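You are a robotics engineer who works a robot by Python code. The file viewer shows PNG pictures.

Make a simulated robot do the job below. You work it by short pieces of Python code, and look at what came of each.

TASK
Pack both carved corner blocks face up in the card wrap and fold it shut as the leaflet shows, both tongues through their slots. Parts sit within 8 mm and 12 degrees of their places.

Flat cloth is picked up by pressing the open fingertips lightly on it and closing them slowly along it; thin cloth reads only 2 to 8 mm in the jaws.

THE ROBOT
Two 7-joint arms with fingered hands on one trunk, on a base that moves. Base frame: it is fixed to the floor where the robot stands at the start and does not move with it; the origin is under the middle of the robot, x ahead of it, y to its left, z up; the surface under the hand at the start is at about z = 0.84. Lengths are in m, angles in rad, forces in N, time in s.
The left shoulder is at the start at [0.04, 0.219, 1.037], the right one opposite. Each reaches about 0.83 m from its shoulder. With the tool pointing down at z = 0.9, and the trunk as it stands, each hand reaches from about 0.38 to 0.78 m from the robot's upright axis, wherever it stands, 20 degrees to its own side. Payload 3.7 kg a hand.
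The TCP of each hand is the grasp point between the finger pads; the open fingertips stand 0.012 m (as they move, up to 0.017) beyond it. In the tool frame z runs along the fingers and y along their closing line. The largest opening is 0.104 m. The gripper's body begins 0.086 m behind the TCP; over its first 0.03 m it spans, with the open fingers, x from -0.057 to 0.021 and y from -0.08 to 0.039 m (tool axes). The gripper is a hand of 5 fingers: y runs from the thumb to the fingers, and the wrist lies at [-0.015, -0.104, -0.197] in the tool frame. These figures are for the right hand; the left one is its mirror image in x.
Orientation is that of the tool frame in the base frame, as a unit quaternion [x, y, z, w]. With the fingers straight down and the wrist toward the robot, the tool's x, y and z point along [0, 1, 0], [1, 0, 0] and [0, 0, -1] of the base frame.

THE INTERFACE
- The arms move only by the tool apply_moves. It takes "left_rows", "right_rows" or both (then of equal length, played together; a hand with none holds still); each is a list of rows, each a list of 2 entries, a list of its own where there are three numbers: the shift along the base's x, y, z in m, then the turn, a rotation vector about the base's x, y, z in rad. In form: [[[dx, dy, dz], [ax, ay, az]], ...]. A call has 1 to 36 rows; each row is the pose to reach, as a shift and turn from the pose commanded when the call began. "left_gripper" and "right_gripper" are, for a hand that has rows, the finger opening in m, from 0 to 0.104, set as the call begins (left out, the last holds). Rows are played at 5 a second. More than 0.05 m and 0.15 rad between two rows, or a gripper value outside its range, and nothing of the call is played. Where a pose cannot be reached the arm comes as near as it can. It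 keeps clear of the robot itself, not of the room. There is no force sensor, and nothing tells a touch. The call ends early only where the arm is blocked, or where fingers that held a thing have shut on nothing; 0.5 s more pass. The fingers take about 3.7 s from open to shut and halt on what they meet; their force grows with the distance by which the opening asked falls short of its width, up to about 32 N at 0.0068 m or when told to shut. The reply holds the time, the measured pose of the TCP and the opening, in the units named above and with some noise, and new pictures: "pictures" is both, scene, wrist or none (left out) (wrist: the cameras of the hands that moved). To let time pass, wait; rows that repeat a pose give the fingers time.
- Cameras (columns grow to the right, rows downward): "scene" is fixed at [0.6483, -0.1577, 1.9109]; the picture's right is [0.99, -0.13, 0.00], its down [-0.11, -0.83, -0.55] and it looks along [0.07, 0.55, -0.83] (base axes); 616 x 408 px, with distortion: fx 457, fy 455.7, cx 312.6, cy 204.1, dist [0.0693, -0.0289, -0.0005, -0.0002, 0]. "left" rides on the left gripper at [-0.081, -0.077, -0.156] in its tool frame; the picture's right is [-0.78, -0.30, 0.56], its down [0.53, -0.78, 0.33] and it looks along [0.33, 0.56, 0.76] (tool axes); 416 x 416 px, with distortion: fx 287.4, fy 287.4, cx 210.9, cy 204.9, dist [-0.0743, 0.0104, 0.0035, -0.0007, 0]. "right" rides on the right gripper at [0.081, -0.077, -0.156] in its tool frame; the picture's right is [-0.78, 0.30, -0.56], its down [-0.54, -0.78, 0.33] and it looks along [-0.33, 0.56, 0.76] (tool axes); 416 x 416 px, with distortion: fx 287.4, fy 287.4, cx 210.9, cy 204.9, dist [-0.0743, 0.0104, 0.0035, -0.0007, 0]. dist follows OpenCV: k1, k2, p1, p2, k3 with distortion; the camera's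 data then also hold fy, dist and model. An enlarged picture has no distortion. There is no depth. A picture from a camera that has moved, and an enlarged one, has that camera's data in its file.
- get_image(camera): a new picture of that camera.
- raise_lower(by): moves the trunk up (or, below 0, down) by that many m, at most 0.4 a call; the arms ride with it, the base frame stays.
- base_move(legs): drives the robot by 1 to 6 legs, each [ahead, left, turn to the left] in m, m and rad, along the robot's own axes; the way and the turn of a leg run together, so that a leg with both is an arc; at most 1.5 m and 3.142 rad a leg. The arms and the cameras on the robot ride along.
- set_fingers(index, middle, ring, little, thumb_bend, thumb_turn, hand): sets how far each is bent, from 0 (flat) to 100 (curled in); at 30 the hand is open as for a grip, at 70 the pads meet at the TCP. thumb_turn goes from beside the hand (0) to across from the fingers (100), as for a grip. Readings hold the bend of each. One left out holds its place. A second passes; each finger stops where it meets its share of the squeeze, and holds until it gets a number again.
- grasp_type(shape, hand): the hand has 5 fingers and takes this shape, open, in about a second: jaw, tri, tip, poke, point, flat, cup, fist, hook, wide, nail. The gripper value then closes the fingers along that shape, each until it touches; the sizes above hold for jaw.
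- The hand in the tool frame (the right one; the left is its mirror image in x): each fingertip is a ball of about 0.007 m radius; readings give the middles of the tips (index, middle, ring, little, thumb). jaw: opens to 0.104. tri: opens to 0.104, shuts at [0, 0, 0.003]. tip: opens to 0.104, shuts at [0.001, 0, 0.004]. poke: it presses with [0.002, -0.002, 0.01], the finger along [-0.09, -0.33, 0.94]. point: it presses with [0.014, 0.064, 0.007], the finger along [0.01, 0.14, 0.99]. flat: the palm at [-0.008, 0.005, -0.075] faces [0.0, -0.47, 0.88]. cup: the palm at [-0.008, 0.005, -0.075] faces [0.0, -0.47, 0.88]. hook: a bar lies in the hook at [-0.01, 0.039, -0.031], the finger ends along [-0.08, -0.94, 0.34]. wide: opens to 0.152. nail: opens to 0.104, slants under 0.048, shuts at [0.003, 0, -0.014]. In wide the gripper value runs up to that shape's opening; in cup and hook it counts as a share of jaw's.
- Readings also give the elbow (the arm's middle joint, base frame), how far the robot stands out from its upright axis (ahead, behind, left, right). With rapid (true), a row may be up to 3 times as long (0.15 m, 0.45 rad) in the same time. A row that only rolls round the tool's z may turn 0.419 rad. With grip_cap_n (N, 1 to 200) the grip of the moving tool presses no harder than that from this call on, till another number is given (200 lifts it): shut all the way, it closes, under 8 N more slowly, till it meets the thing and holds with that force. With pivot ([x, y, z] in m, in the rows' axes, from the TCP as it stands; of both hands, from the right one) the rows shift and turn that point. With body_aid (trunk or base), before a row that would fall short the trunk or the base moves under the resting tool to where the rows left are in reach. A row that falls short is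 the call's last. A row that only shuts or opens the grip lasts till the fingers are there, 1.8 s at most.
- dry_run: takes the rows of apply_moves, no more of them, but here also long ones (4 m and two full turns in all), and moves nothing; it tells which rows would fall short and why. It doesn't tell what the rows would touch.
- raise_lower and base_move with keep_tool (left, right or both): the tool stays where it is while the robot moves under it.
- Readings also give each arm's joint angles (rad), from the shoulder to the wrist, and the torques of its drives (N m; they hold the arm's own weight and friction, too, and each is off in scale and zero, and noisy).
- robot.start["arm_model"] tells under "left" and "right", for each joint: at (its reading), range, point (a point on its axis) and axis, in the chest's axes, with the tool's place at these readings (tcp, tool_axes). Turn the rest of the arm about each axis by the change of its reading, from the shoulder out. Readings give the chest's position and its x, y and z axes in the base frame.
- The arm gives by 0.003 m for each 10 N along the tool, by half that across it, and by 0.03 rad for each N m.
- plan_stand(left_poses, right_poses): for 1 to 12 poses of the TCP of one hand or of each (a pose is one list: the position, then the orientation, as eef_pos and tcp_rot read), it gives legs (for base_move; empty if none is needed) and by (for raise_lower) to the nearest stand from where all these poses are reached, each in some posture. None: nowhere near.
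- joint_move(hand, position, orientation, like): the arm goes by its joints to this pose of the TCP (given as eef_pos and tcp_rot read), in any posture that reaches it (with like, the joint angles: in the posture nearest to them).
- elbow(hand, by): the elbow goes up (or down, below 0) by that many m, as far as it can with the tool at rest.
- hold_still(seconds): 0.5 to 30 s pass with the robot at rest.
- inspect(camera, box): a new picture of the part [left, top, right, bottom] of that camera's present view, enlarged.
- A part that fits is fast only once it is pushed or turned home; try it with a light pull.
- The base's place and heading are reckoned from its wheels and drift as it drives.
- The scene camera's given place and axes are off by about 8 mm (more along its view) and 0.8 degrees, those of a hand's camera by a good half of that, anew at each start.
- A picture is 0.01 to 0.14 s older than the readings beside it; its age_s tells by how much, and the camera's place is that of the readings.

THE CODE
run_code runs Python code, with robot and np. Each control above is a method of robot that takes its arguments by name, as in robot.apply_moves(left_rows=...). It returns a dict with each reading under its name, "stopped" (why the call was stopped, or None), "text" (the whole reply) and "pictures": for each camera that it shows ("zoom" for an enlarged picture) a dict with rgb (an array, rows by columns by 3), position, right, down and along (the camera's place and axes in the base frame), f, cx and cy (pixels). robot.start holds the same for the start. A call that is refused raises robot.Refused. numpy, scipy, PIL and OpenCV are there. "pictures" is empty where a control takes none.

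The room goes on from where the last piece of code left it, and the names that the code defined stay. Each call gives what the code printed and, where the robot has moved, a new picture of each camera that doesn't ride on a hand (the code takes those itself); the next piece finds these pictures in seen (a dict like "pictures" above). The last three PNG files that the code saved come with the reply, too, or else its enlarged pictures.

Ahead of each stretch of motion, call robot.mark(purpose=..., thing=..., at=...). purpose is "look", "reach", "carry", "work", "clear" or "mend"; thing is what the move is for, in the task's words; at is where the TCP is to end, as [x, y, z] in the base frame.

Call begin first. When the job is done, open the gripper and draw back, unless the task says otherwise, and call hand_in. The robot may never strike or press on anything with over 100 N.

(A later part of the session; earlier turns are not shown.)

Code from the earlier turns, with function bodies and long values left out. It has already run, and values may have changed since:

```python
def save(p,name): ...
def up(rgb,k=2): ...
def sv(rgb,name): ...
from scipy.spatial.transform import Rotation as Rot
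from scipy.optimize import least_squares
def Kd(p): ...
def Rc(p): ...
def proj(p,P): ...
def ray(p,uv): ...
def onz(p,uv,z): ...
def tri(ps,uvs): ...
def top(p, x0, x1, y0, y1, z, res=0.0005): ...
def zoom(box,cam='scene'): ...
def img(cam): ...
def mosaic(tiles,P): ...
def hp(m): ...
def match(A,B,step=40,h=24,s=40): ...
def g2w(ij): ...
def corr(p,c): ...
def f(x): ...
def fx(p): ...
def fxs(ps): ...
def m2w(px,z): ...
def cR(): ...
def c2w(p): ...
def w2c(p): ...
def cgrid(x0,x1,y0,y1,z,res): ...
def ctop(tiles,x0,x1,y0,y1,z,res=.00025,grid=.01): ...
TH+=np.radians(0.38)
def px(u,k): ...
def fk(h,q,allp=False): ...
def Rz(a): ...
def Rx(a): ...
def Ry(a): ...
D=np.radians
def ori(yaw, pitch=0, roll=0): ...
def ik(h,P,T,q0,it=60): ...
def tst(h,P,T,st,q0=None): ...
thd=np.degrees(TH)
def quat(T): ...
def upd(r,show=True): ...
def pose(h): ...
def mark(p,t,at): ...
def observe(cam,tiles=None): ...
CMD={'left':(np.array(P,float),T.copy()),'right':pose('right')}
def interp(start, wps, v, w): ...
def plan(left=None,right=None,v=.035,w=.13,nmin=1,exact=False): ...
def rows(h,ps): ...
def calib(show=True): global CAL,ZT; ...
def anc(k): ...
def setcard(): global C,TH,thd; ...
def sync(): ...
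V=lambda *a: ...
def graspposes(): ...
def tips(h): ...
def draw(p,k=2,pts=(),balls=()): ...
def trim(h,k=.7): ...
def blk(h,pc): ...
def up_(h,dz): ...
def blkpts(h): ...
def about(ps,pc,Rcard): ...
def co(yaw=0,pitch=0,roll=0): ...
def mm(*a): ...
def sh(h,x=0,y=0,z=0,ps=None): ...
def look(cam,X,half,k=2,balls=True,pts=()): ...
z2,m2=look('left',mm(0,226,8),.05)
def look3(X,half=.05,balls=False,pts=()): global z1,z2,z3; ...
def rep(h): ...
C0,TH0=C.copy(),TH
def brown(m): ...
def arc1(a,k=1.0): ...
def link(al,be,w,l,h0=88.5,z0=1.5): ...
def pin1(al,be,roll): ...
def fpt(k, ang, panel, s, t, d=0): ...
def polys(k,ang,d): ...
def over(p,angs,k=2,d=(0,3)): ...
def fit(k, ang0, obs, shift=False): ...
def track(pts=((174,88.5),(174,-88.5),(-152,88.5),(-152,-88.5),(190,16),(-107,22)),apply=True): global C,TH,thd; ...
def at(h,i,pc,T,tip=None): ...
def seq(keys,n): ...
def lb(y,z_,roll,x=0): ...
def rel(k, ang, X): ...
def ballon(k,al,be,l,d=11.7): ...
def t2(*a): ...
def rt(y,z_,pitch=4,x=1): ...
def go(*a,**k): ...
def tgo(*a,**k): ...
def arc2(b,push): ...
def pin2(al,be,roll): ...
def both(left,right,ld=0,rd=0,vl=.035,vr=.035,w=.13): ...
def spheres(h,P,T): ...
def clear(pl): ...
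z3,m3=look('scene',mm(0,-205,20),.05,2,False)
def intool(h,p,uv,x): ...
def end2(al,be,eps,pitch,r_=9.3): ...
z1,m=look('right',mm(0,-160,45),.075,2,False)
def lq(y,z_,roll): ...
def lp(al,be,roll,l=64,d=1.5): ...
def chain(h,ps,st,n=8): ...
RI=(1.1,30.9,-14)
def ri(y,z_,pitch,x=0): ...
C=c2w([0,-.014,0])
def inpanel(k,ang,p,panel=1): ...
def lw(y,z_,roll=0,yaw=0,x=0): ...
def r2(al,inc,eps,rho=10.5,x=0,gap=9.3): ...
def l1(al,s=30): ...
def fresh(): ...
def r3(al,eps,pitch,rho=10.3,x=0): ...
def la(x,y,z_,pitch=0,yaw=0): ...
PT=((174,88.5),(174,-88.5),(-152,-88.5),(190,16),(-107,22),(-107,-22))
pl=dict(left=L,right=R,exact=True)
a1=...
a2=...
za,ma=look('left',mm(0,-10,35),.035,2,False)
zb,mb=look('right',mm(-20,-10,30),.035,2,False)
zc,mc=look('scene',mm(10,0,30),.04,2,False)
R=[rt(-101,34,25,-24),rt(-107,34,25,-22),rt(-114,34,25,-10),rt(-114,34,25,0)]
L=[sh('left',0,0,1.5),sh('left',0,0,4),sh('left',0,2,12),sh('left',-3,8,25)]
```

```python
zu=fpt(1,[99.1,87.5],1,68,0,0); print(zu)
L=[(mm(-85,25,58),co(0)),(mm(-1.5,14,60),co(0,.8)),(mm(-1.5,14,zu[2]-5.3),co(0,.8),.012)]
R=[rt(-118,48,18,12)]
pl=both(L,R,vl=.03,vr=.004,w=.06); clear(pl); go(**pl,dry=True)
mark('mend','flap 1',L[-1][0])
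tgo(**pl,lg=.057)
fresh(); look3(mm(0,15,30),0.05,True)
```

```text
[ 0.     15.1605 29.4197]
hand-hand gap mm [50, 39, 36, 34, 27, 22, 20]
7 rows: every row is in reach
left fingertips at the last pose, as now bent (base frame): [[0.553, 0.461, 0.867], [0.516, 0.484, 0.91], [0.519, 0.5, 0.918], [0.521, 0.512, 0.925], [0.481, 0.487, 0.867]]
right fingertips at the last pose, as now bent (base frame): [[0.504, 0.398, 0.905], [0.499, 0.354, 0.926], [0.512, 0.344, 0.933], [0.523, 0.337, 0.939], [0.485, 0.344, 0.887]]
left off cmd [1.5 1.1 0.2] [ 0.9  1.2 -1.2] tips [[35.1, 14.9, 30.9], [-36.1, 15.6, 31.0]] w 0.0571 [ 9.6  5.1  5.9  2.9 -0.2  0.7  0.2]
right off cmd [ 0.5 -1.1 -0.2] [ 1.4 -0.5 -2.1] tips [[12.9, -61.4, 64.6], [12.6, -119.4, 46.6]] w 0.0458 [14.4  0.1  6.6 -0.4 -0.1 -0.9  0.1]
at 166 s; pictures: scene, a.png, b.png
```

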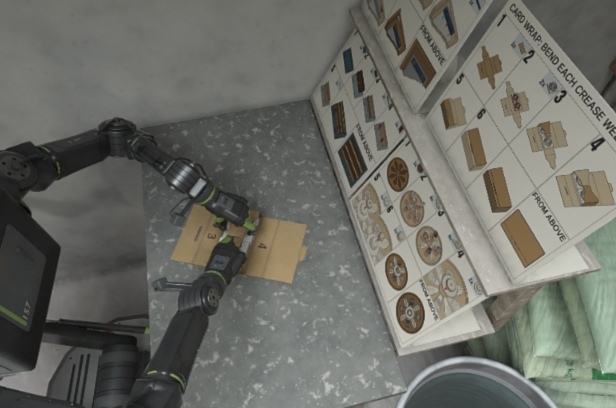

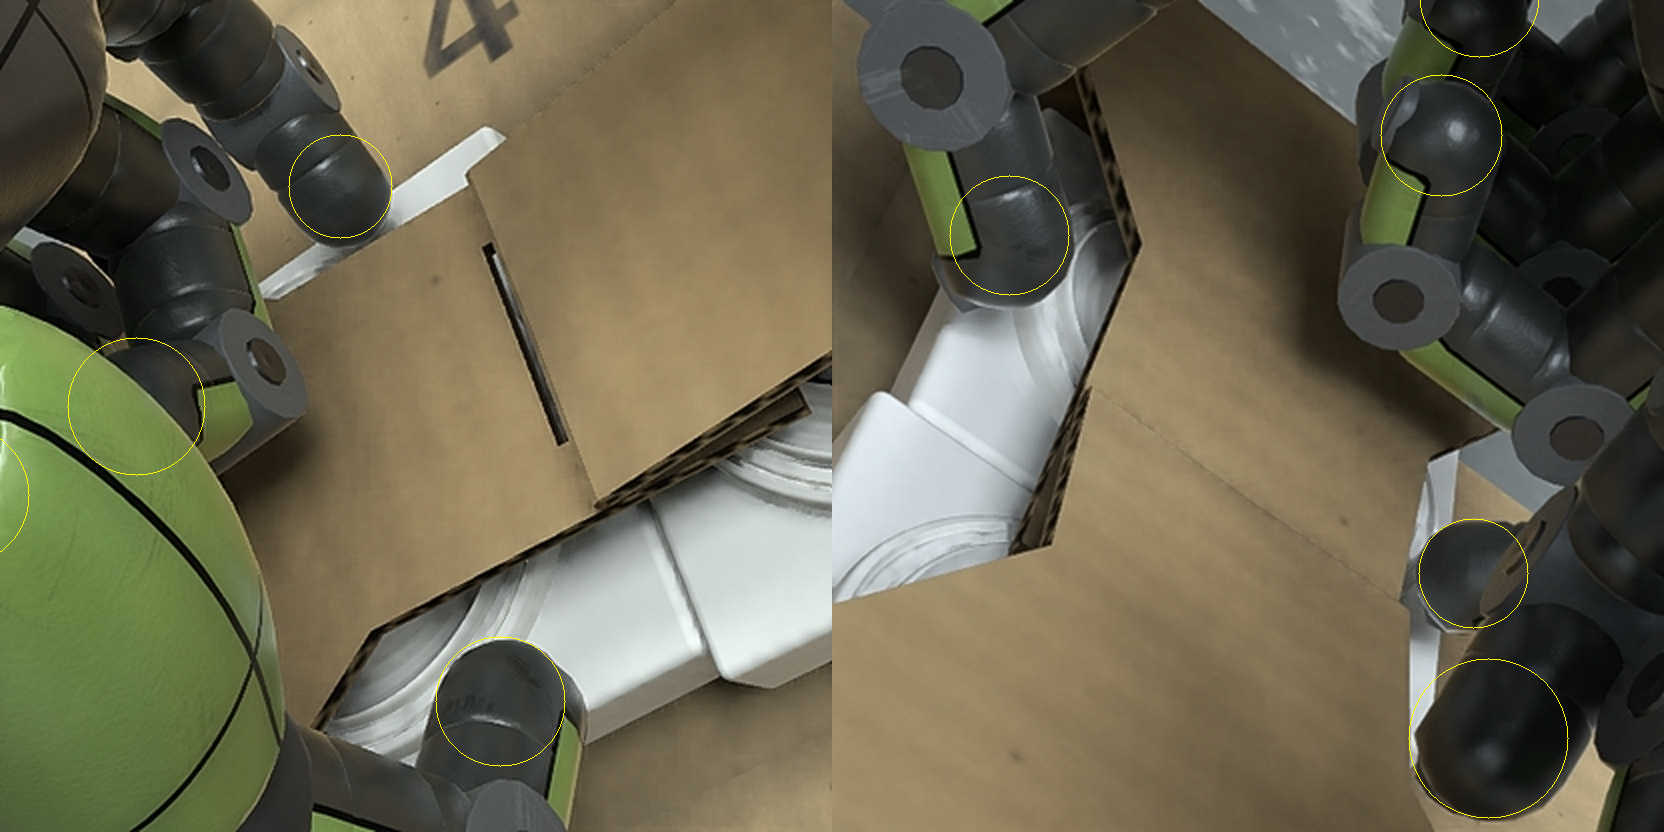

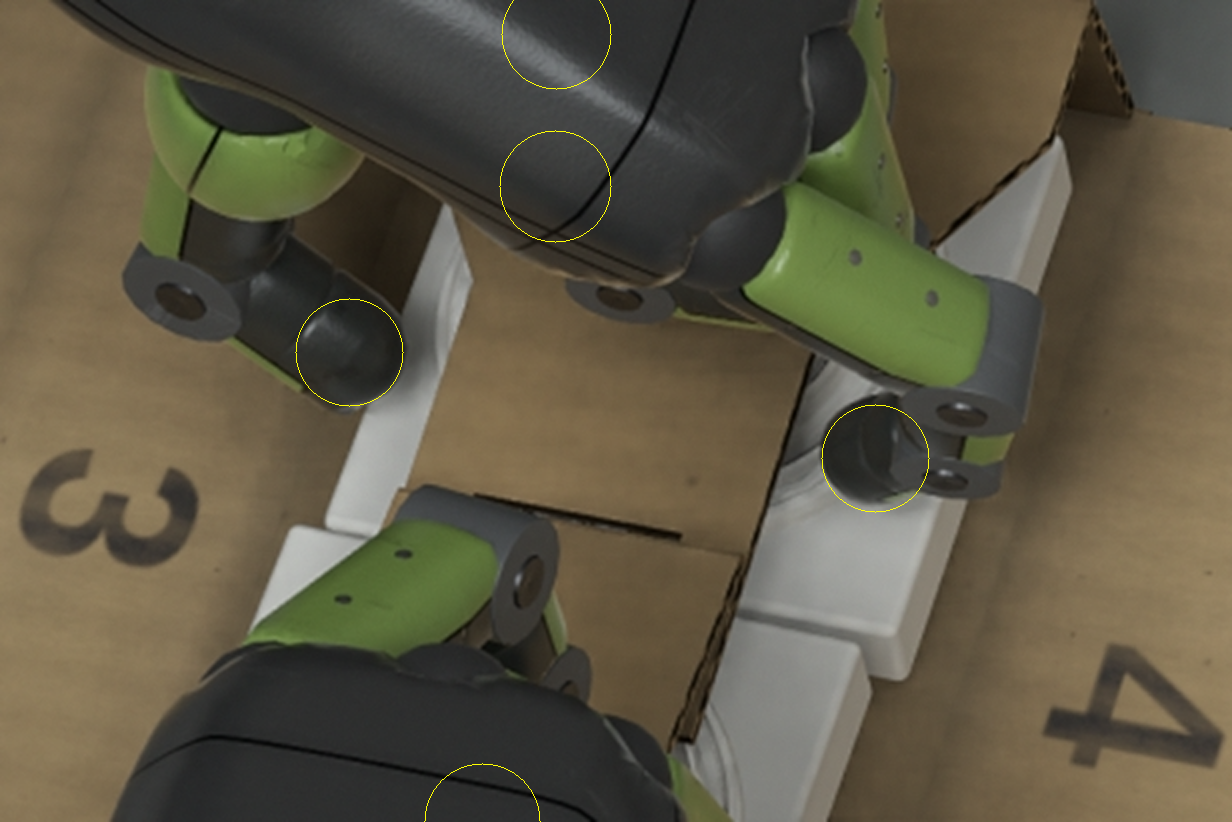

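```python
def r4(x,y,z_,yaw,pitch=0,roll=0): return at('right',0,(x,y,z_),co(yaw,pitch,roll),RI)
R=[r4(50,-72,66,80,8),r4(92,-72,50,62,0)]
pl=both([CMD['left']],R,vr=.025); clear(pl); go(**pl,dry=True)
tgo(**pl,lg=.025,grip_cap_n=8)
fresh(); rep('left'); look3(mm(0,15,30),0.05,True)
```

```text
hand-hand gap mm [25, 36, 43, 33, 22]
5 rows: every row is in reach
left fingertips at the last pose, as now bent (base frame): [[0.55, 0.462, 0.87], [0.517, 0.484, 0.91], [0.519, 0.5, 0.919], [0.521, 0.512, 0.925], [0.483, 0.486, 0.87]]
right fingertips at the last pose, as now bent (base frame): [[0.575, 0.359, 0.889], [0.556, 0.329, 0.922], [0.565, 0.315, 0.931], [0.572, 0.306, 0.937], [0.53, 0.318, 0.89]]
left off cmd [1.7 1.1 0.6] [ 1.2  1.3 -0.9] tips [[26.2, 13.6, 38.4], [-28.5, 12.9, 38.2]] w 0.0406 [ 9.4  4.1  5.5  1.9 -0.1  0.6  0.1]
right off cmd [ 0.7 -0.8 -0.2] [ 0.7  0.2 -2.8] tips [[92.4, -73.3, 48.8], [63.4, -126.6, 49.6]] w 0.0458 [15.5  0.3  6.  -1.7 -0.3 -0.4  0.2]
left tool [[-1.7, 26.4, -14.1], [-2.2, -28.3, -14.6]] card [[26.2, 13.6, 38.4], [-28.5, 12.9, 38.2]] [64.0, 98.0, 99.0, 100.0, 43.0, 100.0] 0.0406 [ 9.39  4.12  5.53  1.94 -0.1   0.56  0.14]
at 167 s; pictures: scene, a.png, b.png
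```

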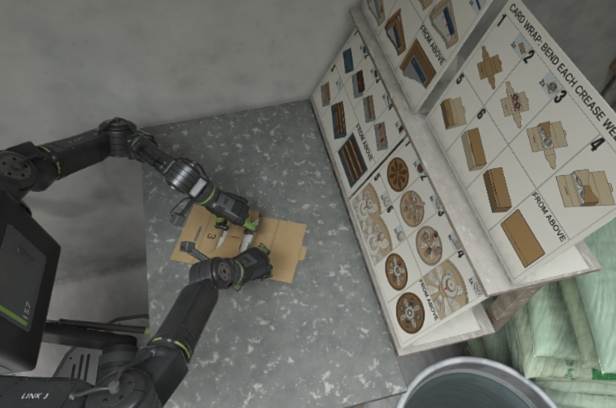

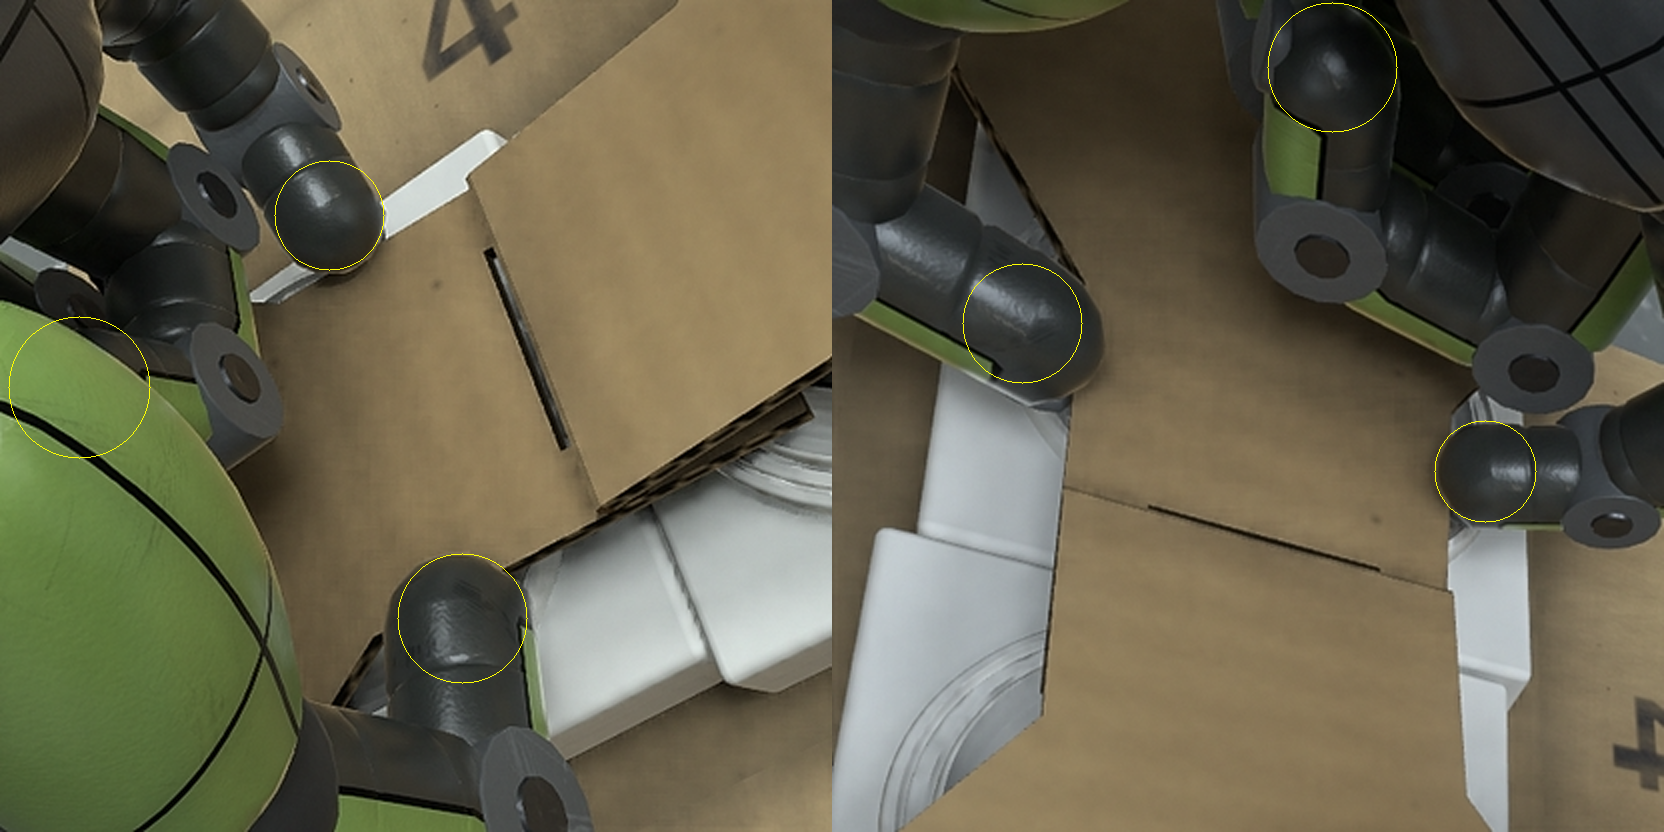

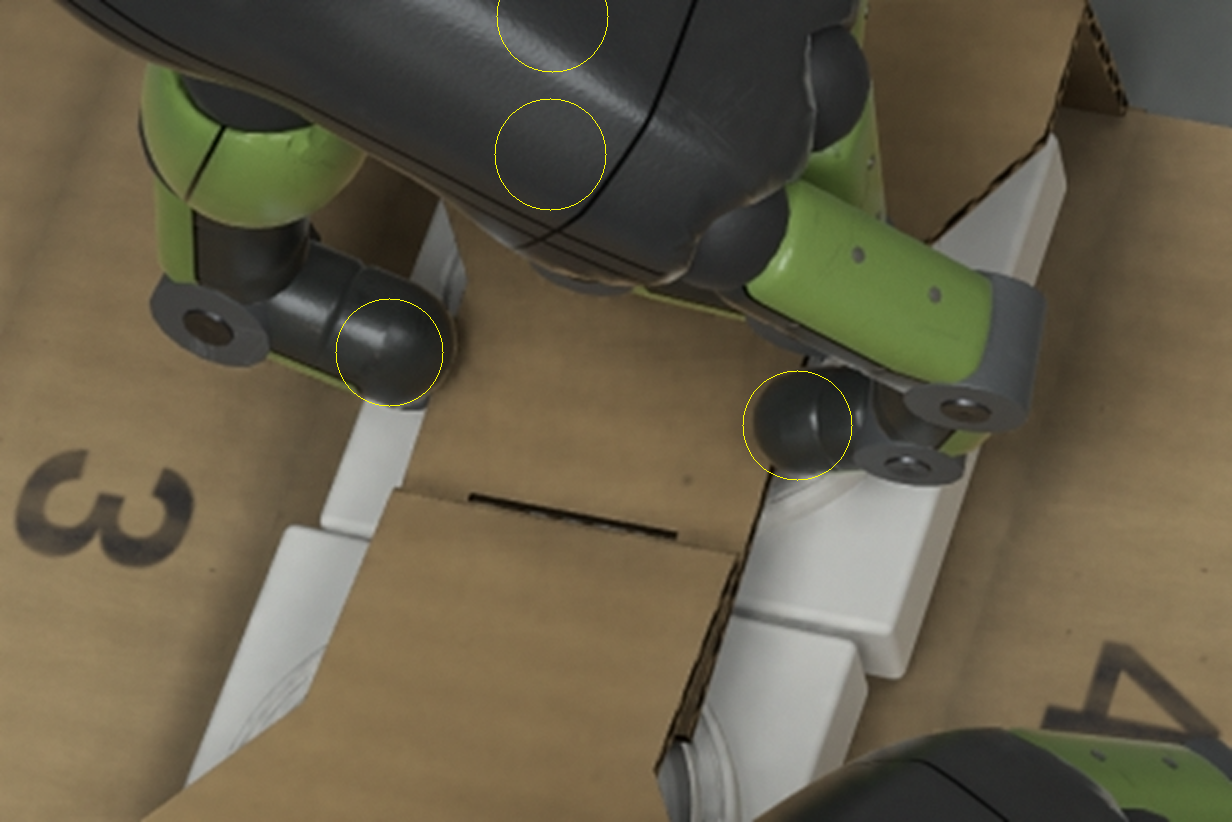

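```python
Pn=sh('left',0,-32,1.5); L=[(Pn[0],Rz(D(-4))@Pn[1])]
Cs,THs=C.copy(),TH
C=c2w([-.002,-.032,0]); TH-=D(4); thd=np.degrees(TH)
R=[r4(97,-62,22,68,0)]
pl=plan(L,R,v=.008,w=.05,nmin=5); clear(pl); go(**pl,exact=True,dry=True)
mark('mend','card wrap',L[-1][0])
tgo(**pl,exact=True)
PT2=((174,88.5),(174,-88.5),(-152,-88.5),(-152,88.5),(190,16),(-107,22),(-107,-22))
track(PT2); fresh(); rep('left'); look3(mm(0,0,30),0.13)
```

```text
hand-hand gap mm [23, 24, 26, 27, 29, 32]
6 rows: every row is in reach
left fingertips at the last pose, as now bent (base frame): [[0.531, 0.431, 0.879], [0.507, 0.453, 0.918], [0.509, 0.469, 0.926], [0.514, 0.48, 0.931], [0.48, 0.453, 0.879]]
right fingertips at the last pose, as now bent (base frame): [[0.564, 0.333, 0.861], [0.546, 0.302, 0.894], [0.555, 0.289, 0.903], [0.563, 0.279, 0.909], [0.52, 0.29, 0.862]]
  moves [[0.8, -0.4], [0.8, -0.8], [0.8, -0.8], [-10.4, -12.4], [0.8, -0.4], [0.8, -0.8], [0.8, -0.4]]
card moved [ 0.8 -0.6] mm 0.02 deg; n 6
left off cmd [ 2.   0.1 -0.7] [ 2.3  0.1 -1.9] tips [[27.1, 13.0, 38.7], [-27.0, 13.7, 38.5]] w 0.0405 [10.4  3.7  6.6  3.2 -0.2  0.9  0.1]
right off cmd [ 0.4 -0.8 -0.1] [ 0.1 -0.2 -0.6] tips [[96.2, -62.9, 21.8], [73.0, -118.9, 22.9]] w 0.0458 [15.6 -0.1  6.2 -1.2 -0.3 -0.5  0.1]
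left tool [[-1.7, 26.4, -14.1], [-1.0, -27.7, -14.4]] card [[27.1, 13.0, 38.7], [-27.0, 13.7, 38.5]] [65.0, 100.0, 100.0, 100.0, 43.0, 100.0] 0.0405 [10.4   3.66  6.62  3.25 -0.24  0.86  0.1 ]
at 169 s; pictures: scene, a.png, b.png
```

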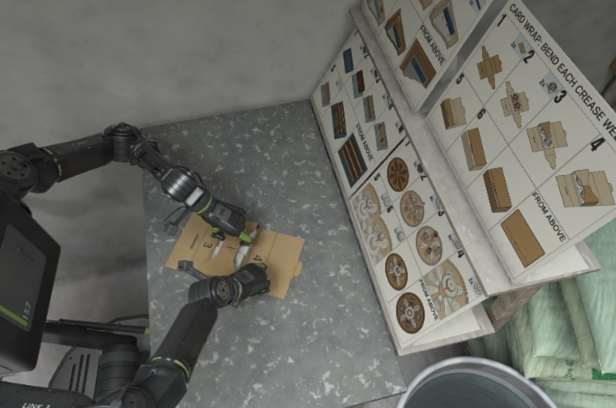

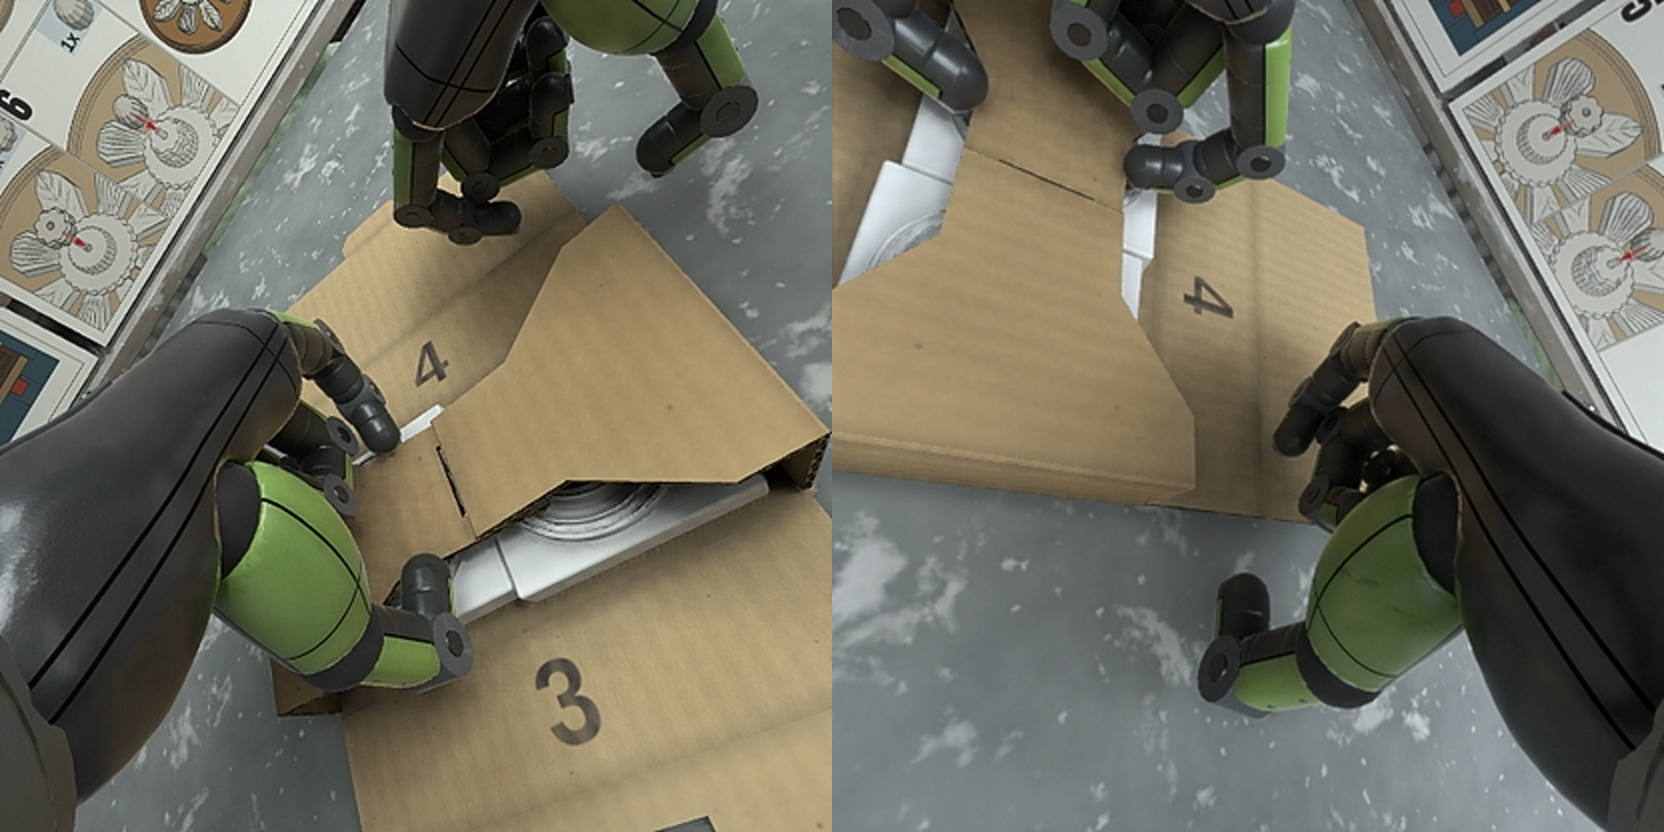

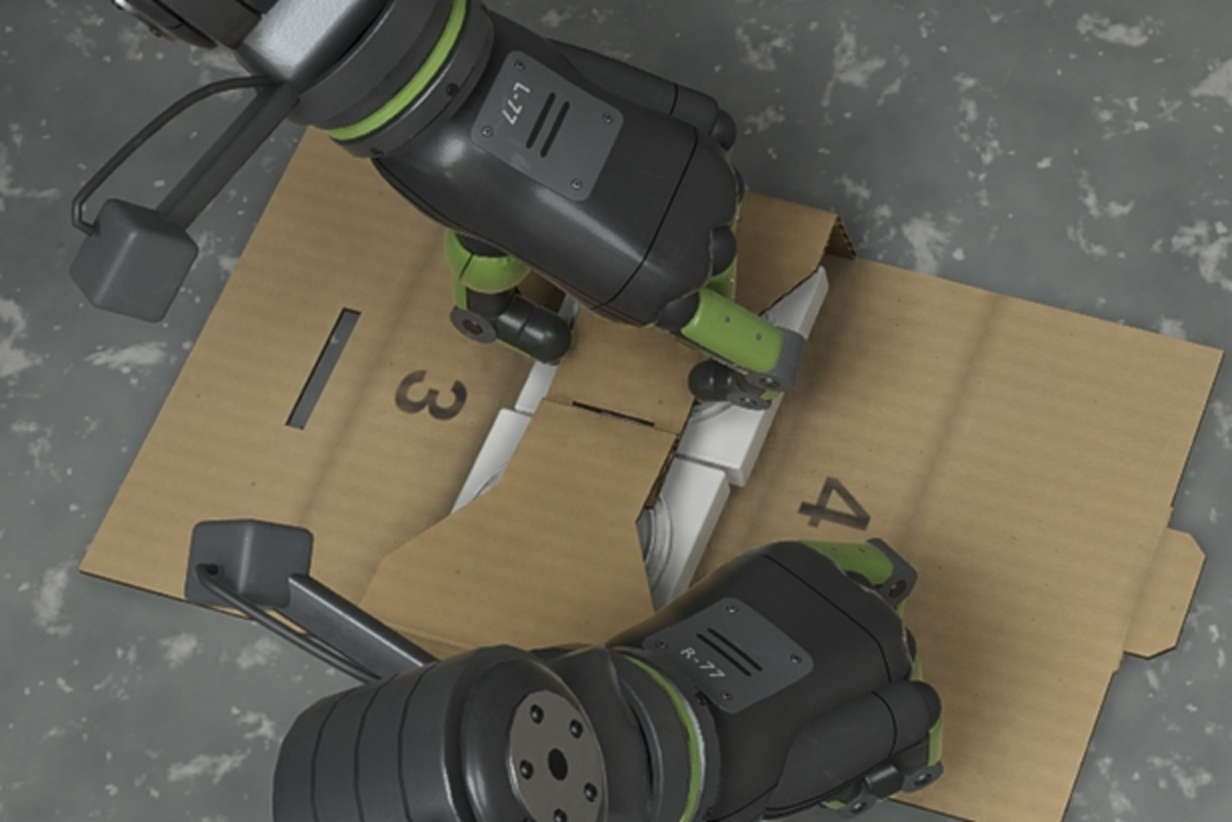

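```python
R=[r4(88,-50,18,71),r4(80,-40,13.5,74),r4(80,-40,12,74)]; R=R+[R[-1]]*4
L=[CMD['left']]*3+[sh('left',0,3.5*k,10.5*k) for k in(.25,.5,.75,1)]
pl=dict(left=L,right=R,exact=True); clear(pl); go(**pl,dry=True)
mark('mend','flaps 1 and 2',L[-1][0])
tgo(**pl)
track(PT2,False); fresh(); rep('left'); look3(mm(0,0,30),0.13)
```

```text
hand-hand gap mm [26, 21, 22, 23, 25, 26, 28]
7 rows: every row is in reach
left fingertips at the last pose, as now bent (base frame): [[0.532, 0.434, 0.889], [0.509, 0.456, 0.934], [0.513, 0.472, 0.94], [0.517, 0.484, 0.946], [0.482, 0.457, 0.889]]
right fingertips at the last pose, as now bent (base frame): [[0.557, 0.359, 0.851], [0.543, 0.326, 0.884], [0.554, 0.314, 0.893], [0.563, 0.306, 0.899], [0.519, 0.312, 0.852]]
  moves [[0.0, 7.6], [-0.8, 1.2], [-0.8, 6.0], [-4.4, 6.8], [0.0, 4.4], [-2.4, 8.4], [-1.6, 8.0]]
card moved [-2.4 10. ] mm 1.23 deg; n 3
left off cmd [ 1.4  2.1 -0.1] [ 3.5  0.9 -1.9] tips [[27.4, 17.9, 49.6], [-26.7, 18.5, 49.1]] w 0.0405 [10.7  4.8  6.7  3.6 -0.4  0.7  0.1]
right off cmd [-0.1 -0.3  1. ] [-0.1 -0.8  0. ] tips [[79.6, -41.7, 13.1], [62.5, -99.9, 13.4]] w 0.0463 [14.3  1.4  4.9 -1.1 -0.3 -0.2  0.1]
left tool [[-1.7, 26.4, -14.1], [-1.0, -27.7, -14.4]] card [[27.4, 17.9, 49.6], [-26.7, 18.5, 49.1]] [65.0, 100.0, 100.0, 100.0, 43.0, 100.0] 0.0405 [10.73  4.85  6.74  3.62 -0.44  0.73  0.12]
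at 171 s; pictures: scene, a.png, b.png
```

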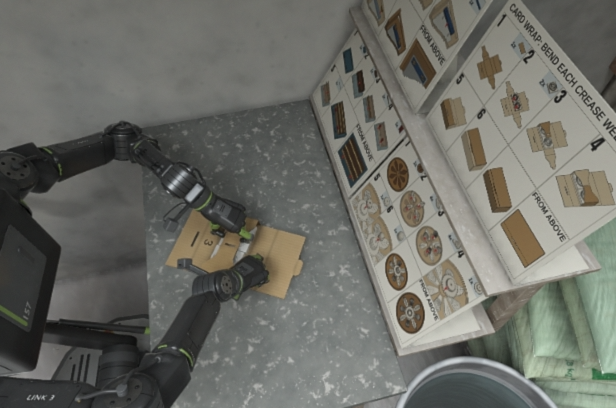

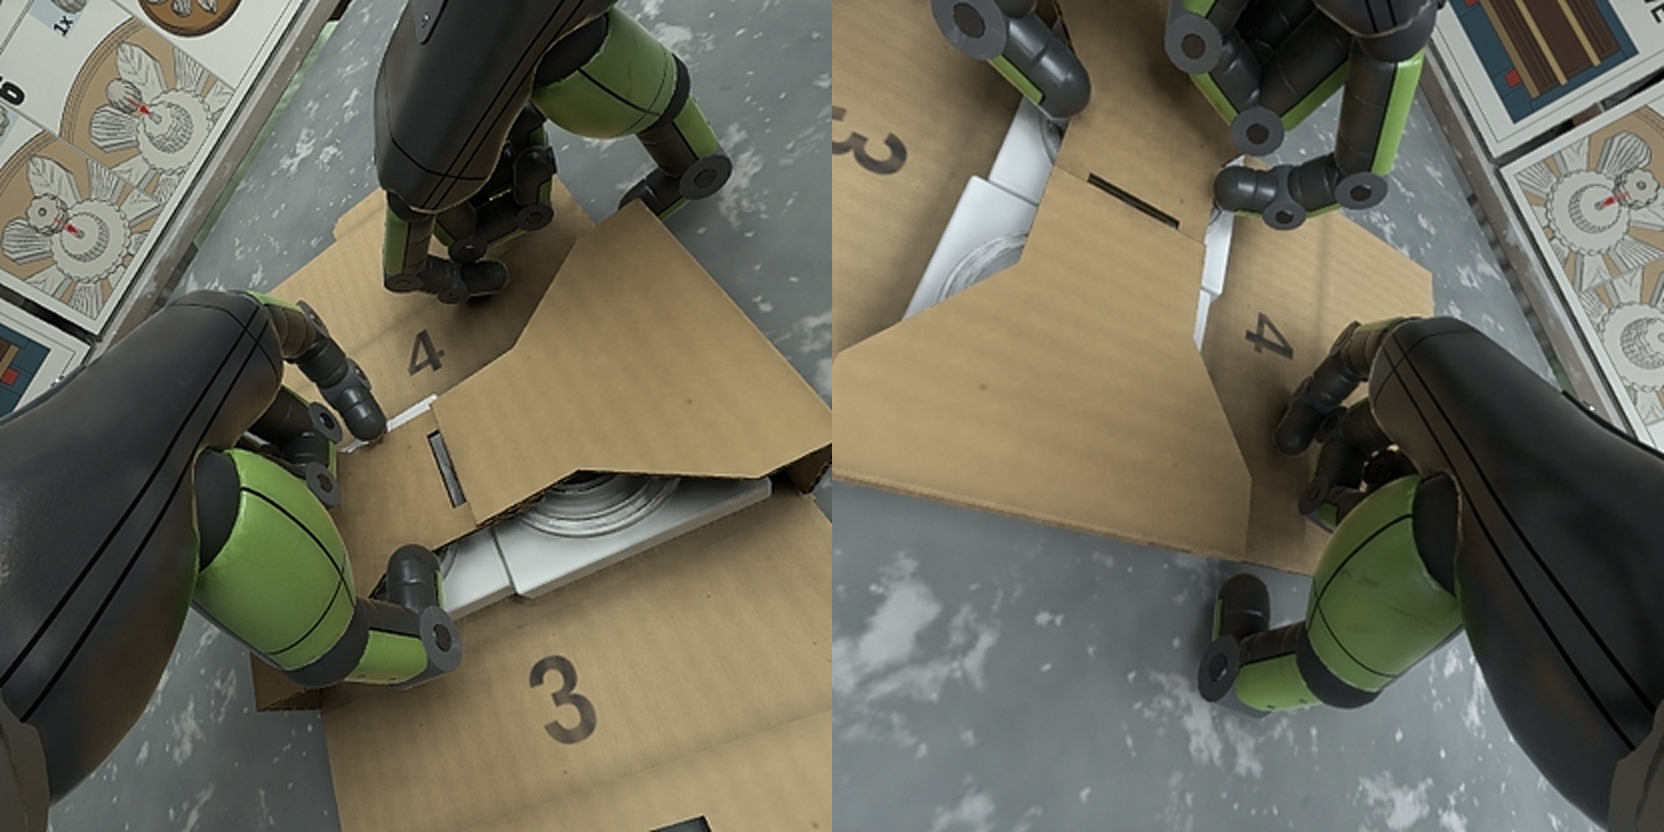

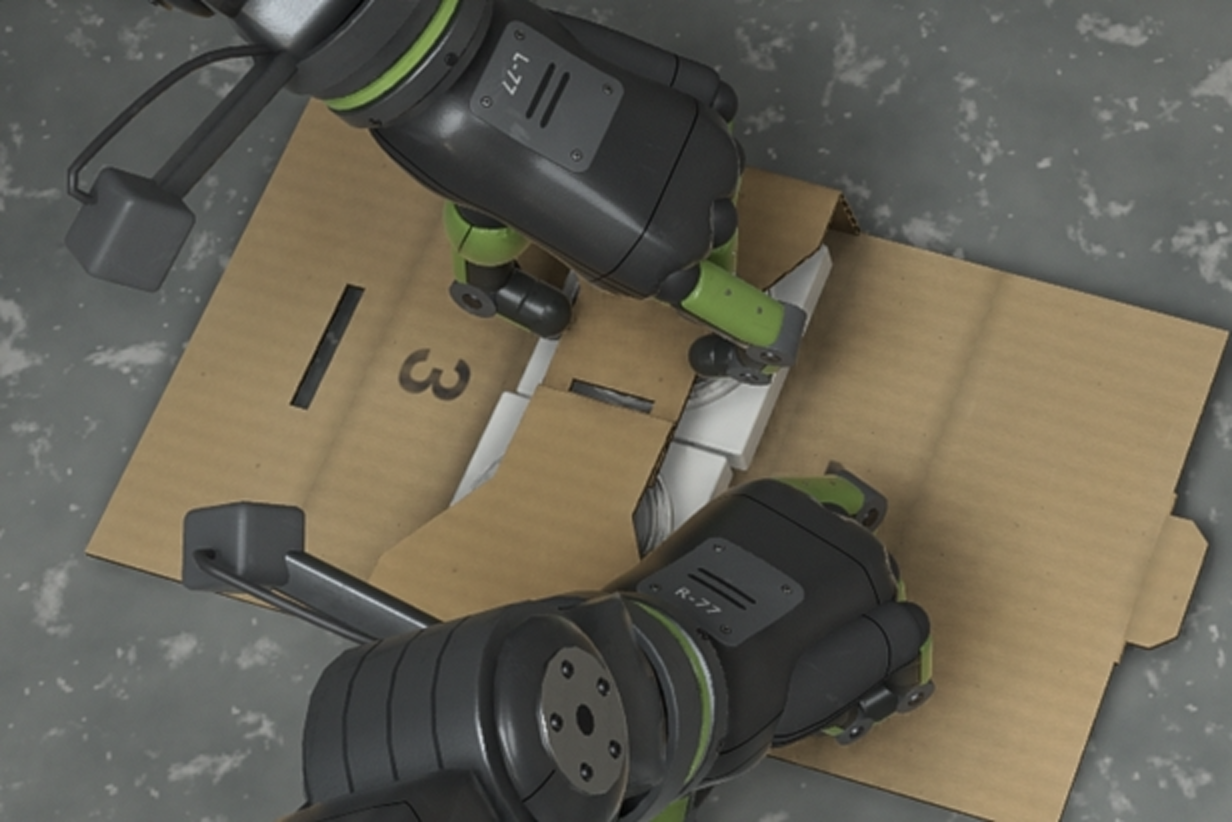

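```python
def fit6(ang0,obs):
    ks=list(ang0); x0=np.concatenate([ang0[k] for k in ks]); ix=np.cumsum([0]+[len(ang0[k]) for k in ks])
    def f(x):
        R=Rot.from_rotvec(np.radians(x[-3:])).as_matrix(); e=[]
        for p,u,k,pa,s,t,d in obs:
            i=ks.index(k); q=fx(p); X=c2w((R@fpt(k,x[ix[i]:ix[i+1]],pa,s,t,d)+x[-6:-3])/1000); e+=list((proj(q,X)[0]-px(u,2))*((X-q['position'])@q['along'])/q['f']*1000)
        return np.r_[e,(x[:-6]-x0)*.01]
    s=least_squares(f,np.r_[x0,np.zeros(6)]); print({k:np.round(s.x[ix[i]:ix[i+1]],1) for i,k in enumerate(ks)},'base',np.round(s.x[-6:],1),'res',np.round(s.fun[:2*len(obs)],1)); return s.x
fit6({1:[99,85],2:[80,100],3:[0,0],4:[0,0]},[(z3,(860,232),1,0,0,45.3,3),(z3,(839,189),1,1,0,45.3,3),(z3,(574,379),1,1,84.3,-13.8,3),(z3,(656,401),1,1,84.3,13.8,3),(z2,(427,435),1,1,84.3,13.8,3),(z2,(454,508),1,1,84.3,-13.8,3),(z2,(257,708),1,1,0,-45.3,3),(z1,(259,172),1,1,84.3,-13.8,3),(z1,(347,221),1,1,84.3,13.8,3),
(z2,(636,197),2,1,0,45.3,3),(z2,(578,238),2,1,20.3,45.3,3),(z2,(759,477),2,1,20.3,-45.3,3),(z2,(579,469),2,1,54.5,-23.2,3),(z2,(476,524),2,1,89,-23.2,3),(z1,(413,556),2,1,0,45.3,3),(z1,(189,262),2,1,54.5,-23.2,3),(z3,(542,384),2,1,89,-23.2,3),(z3,(673,421),2,1,89,23.2,3),(z2,(812,492),2,0,0,-45.3,1.5),
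(z3,(86,552),3,1,60.5,-88.5,0),(z3,(290,404),3,1,19.5,-22.7,0),(z3,(365,287),3,1,12.5,22.7,0),(z3,(1207,541),4,2,15.2,16.2,0),(z1,(599,272),4,1,78.2,88.5,0),(z2,(552,168),4,1,78.2,-88.5,0)]);
za,ma=look('left',mm(0,-10,38),.035,2,False); zb,mb=look('right',mm(0,-10,38),.035,2,False); sv(np.hstack([ma,mb]),'a.png'); zc,mc=look('scene',mm(20,20,30),.06,2,False); sv(mc,'b.png')
```

```text
{1: array([86.2, 98.4]), 2: array([94. , 89.1]), 3: array([24.6, 10.7]), 4: array([-41.2,  42.9])} base [ 4.7 -0.2  7.4 11.7 -4.2 -1.2] res [  0.   -2.4  -2.4  -3.4   0.4   1.9  -0.3   1.6   0.2  -2.4   0.8  -1.8  -6.3  -0.1   1.4   1.9   2.3   0.7   1.6   3.5   1.2   1.2  -1.    2.7
   1.    0.4  -0.9  -0.7  -2.5   0.7  -0.1   2.   -1.   -0.4   0.1  -0.9  -1.2  -0.4  -0.2   0.6   0.6   0.7   0.3  -0.9  -6.3   6.2  -5.9   1.3
 -10.   -6. ]
at 171 s; pictures: a.png, b.png
```

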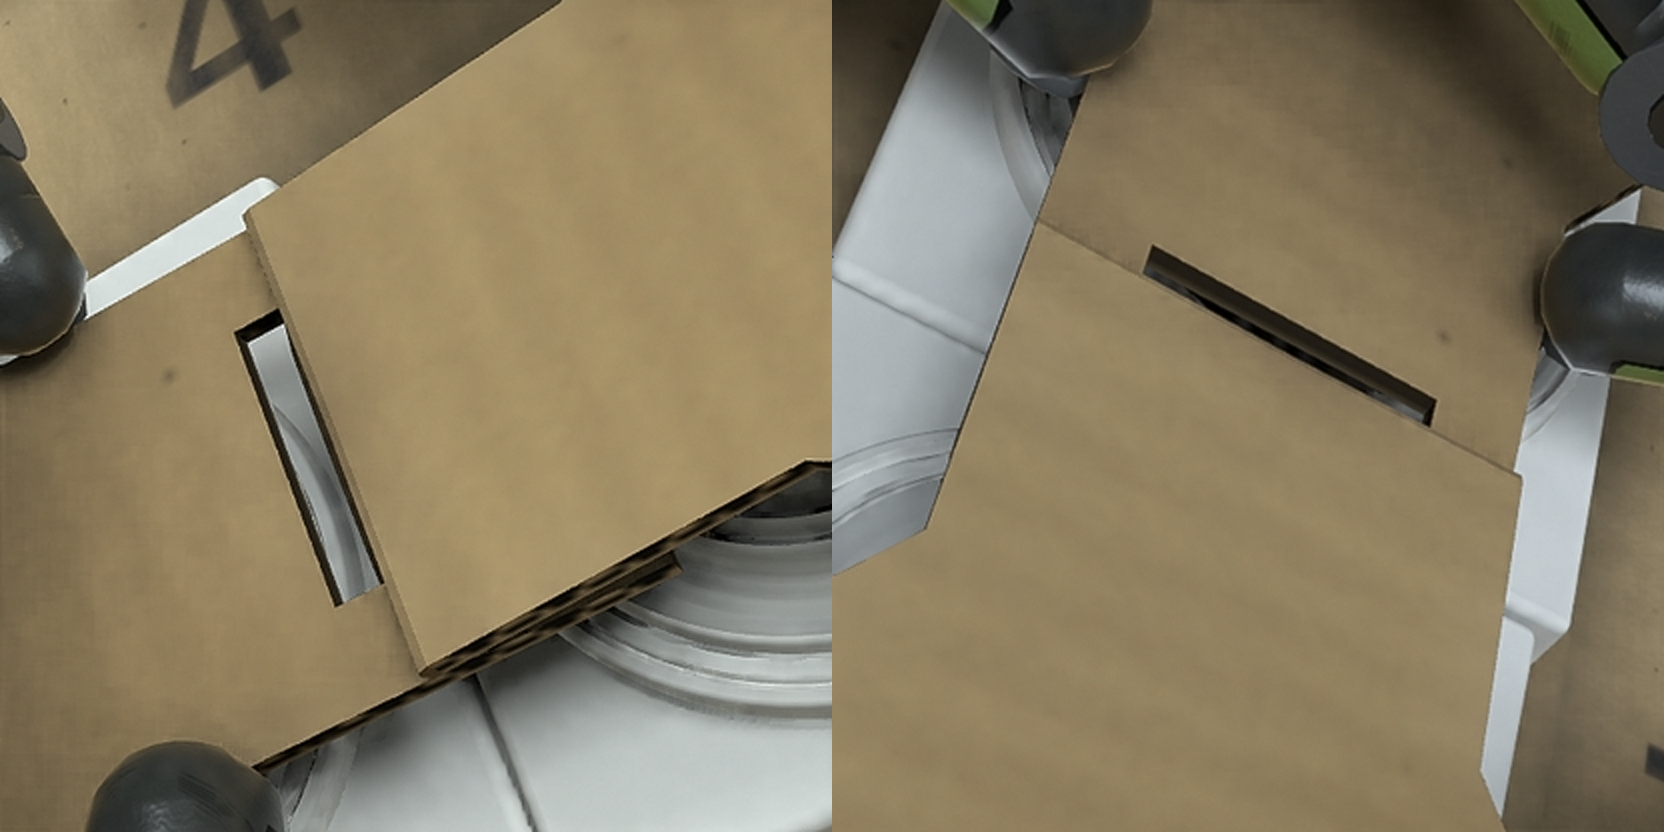

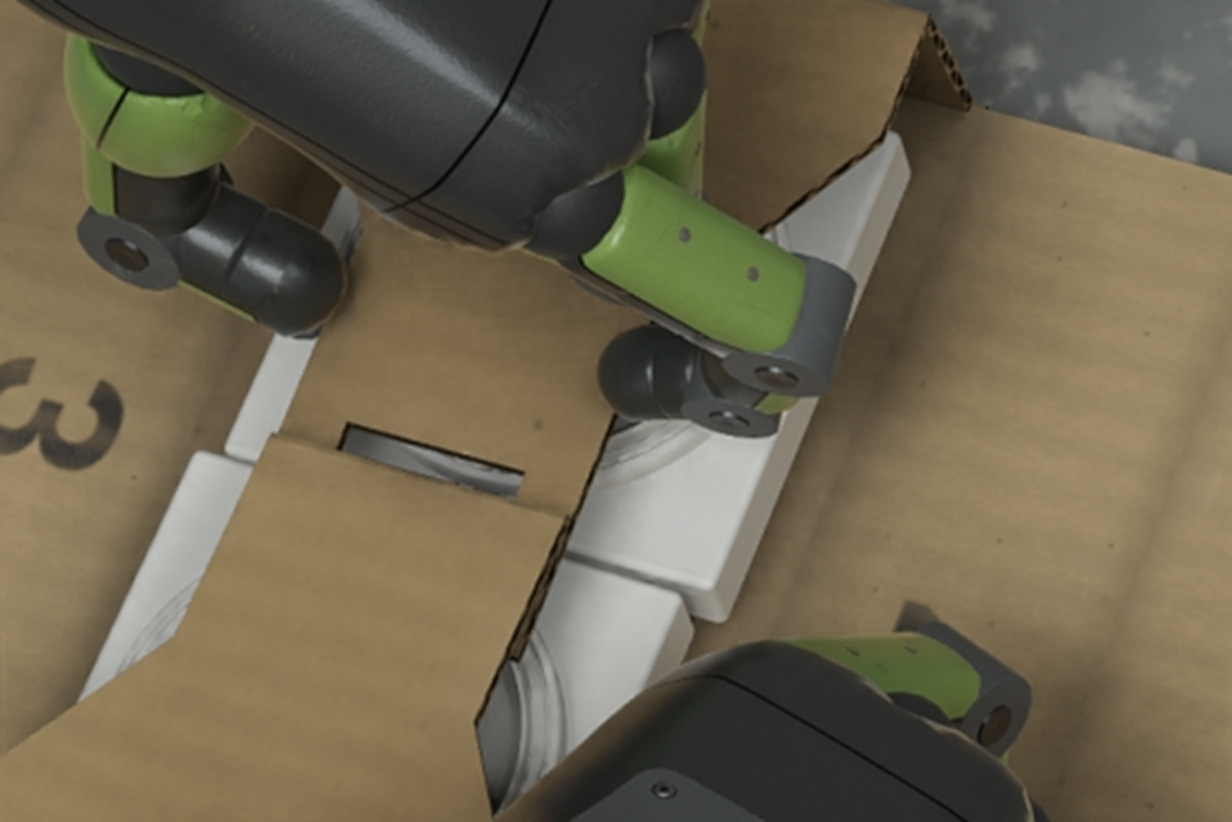

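```python
x=fit6({1:[99,85],2:[80,100],3:[0],4:[0]},[(z3,(860,232),1,0,0,45.3,3),(z3,(839,189),1,1,0,45.3,3),(z3,(574,379),1,1,84.3,-13.8,3),(z3,(656,401),1,1,84.3,13.8,3),(z2,(427,435),1,1,84.3,13.8,3),(z2,(454,508),1,1,84.3,-13.8,3),(z1,(259,172),1,1,84.3,-13.8,3),(z1,(347,221),1,1,84.3,13.8,3),
(z2,(636,197),2,1,0,45.3,3),(z2,(578,238),2,1,20.3,45.3,3),(z2,(759,477),2,1,20.3,-45.3,3),(z2,(579,469),2,1,54.5,-23.2,3),(z2,(476,524),2,1,89,-23.2,3),(z1,(413,556),2,1,0,45.3,3),(z1,(189,262),2,1,54.5,-23.2,3),(z3,(542,384),2,1,89,-23.2,3),(z3,(673,421),2,1,89,23.2,3),(z2,(812,492),2,0,0,-45.3,1.5),
(z3,(86,552),3,1,60.5,-88.5,0),(z3,(290,404),3,1,19.5,-22.7,0),(z3,(365,287),3,1,12.5,22.7,0),(z3,(1207,541),4,2,15.2,16.2,0),(z1,(599,272),4,1,78.2,88.5,0)])
```

```text
{1: array([96.2, 87.5]), 2: array([ 81.2, 102.2]), 3: array([-0.1]), 4: array([0.3])} base [ 0.7  4.3  5.6  4.2  0.5 -0.6] res [ 0.4 -0.6  0.6  0.6  0.   0.1 -0.1  0.4 -0.1  0.6 -0.2  0.2  0.4  0.1  0.4 -0.1 -0.1  0.1 -0.1 -0.  -0.3  0.1  0.4 -0.3 -0.1  0.3  0.7 -0.4  0.
  0.  -1.6 -0.1  0.4  0.5 -0.9  0.9 -0.7  0.4 -0.7  0.2 -0.1  0.6  0.5  0.9  0.3 -0.4]
at 171 s; pictures: none, as the robot has not moved
```

```python
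R=[r4(90,-28,20,72),r4(108,2,21,67),r4(113,10,17,66),r4(113,10,14,66),r4(113,10,11.5,66),r4(113,10,10,66)]
L=[CMD['left']]*2+[sh('left',0,y,0) for y in(1.5,3,4.5,5.5)]
pl=dict(left=L,right=R,exact=True); clear(pl); go(**pl,dry=True);
```

```text
hand-hand gap mm [20, 18, 22, 23, 23, 23]
6 rows: every row is in reach
left fingertips at the last pose, as now bent (base frame): [[0.534, 0.439, 0.889], [0.511, 0.461, 0.934], [0.515, 0.477, 0.94], [0.519, 0.489, 0.946], [0.484, 0.462, 0.889]]
right fingertips at the last pose, as now bent (base frame): [[0.607, 0.392, 0.849], [0.589, 0.362, 0.882], [0.598, 0.348, 0.891], [0.605, 0.338, 0.897], [0.563, 0.351, 0.85]]
at 171 s; pictures: scene
```

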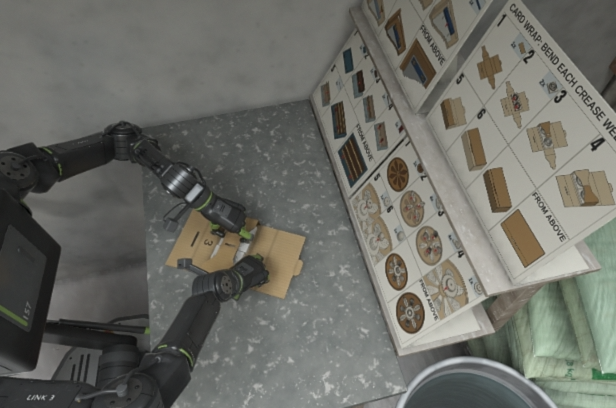

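```python
R=[r4(90,-28,20,72,-1),r4(108,2,21,67,-3),r4(113,10,17,66,-3),r4(113,10,14,66,-3),r4(113,10,11.5,66,-3),r4(113,10,10,66,-3)]
tgo(left=L,right=R,exact=True)
fresh(); rep('left'); look3(mm(0,0,30),0.13)
```

```text
stopped: stopped in row 6 (left hand): the held thing left the tool; the commanded pose is now the measured one
left off cmd [0. 0. 0.] [ 1.7 -0.8 -0.9] tips [[19.7, 22.0, 51.2], [-21.1, 21.1, 51.5]] w 0.0259 [ 9.2  4.3  5.5  2.1 -0.3  0.8  0.1]
right off cmd [ 1.5 -0.9  0.3] [-0.3 -0.5 -0.1] tips [[113.1, 9.0, 11.4], [88.3, -46.8, 14.5]] w 0.0457 [15.4  0.6  4.7 -1.8 -0.4 -0.5  0.2]
left tool [[-2.5, 19.4, -14.5], [-3.3, -21.4, -15.4]] card [[19.7, 22.0, 51.2], [-21.1, 21.1, 51.5]] [71.0, 94.0, 96.0, 97.0, 50.0, 100.0] 0.0259 [ 9.2   4.33  5.49  2.14 -0.28  0.75  0.13]
at 173 s; pictures: scene, a.png, b.png
```

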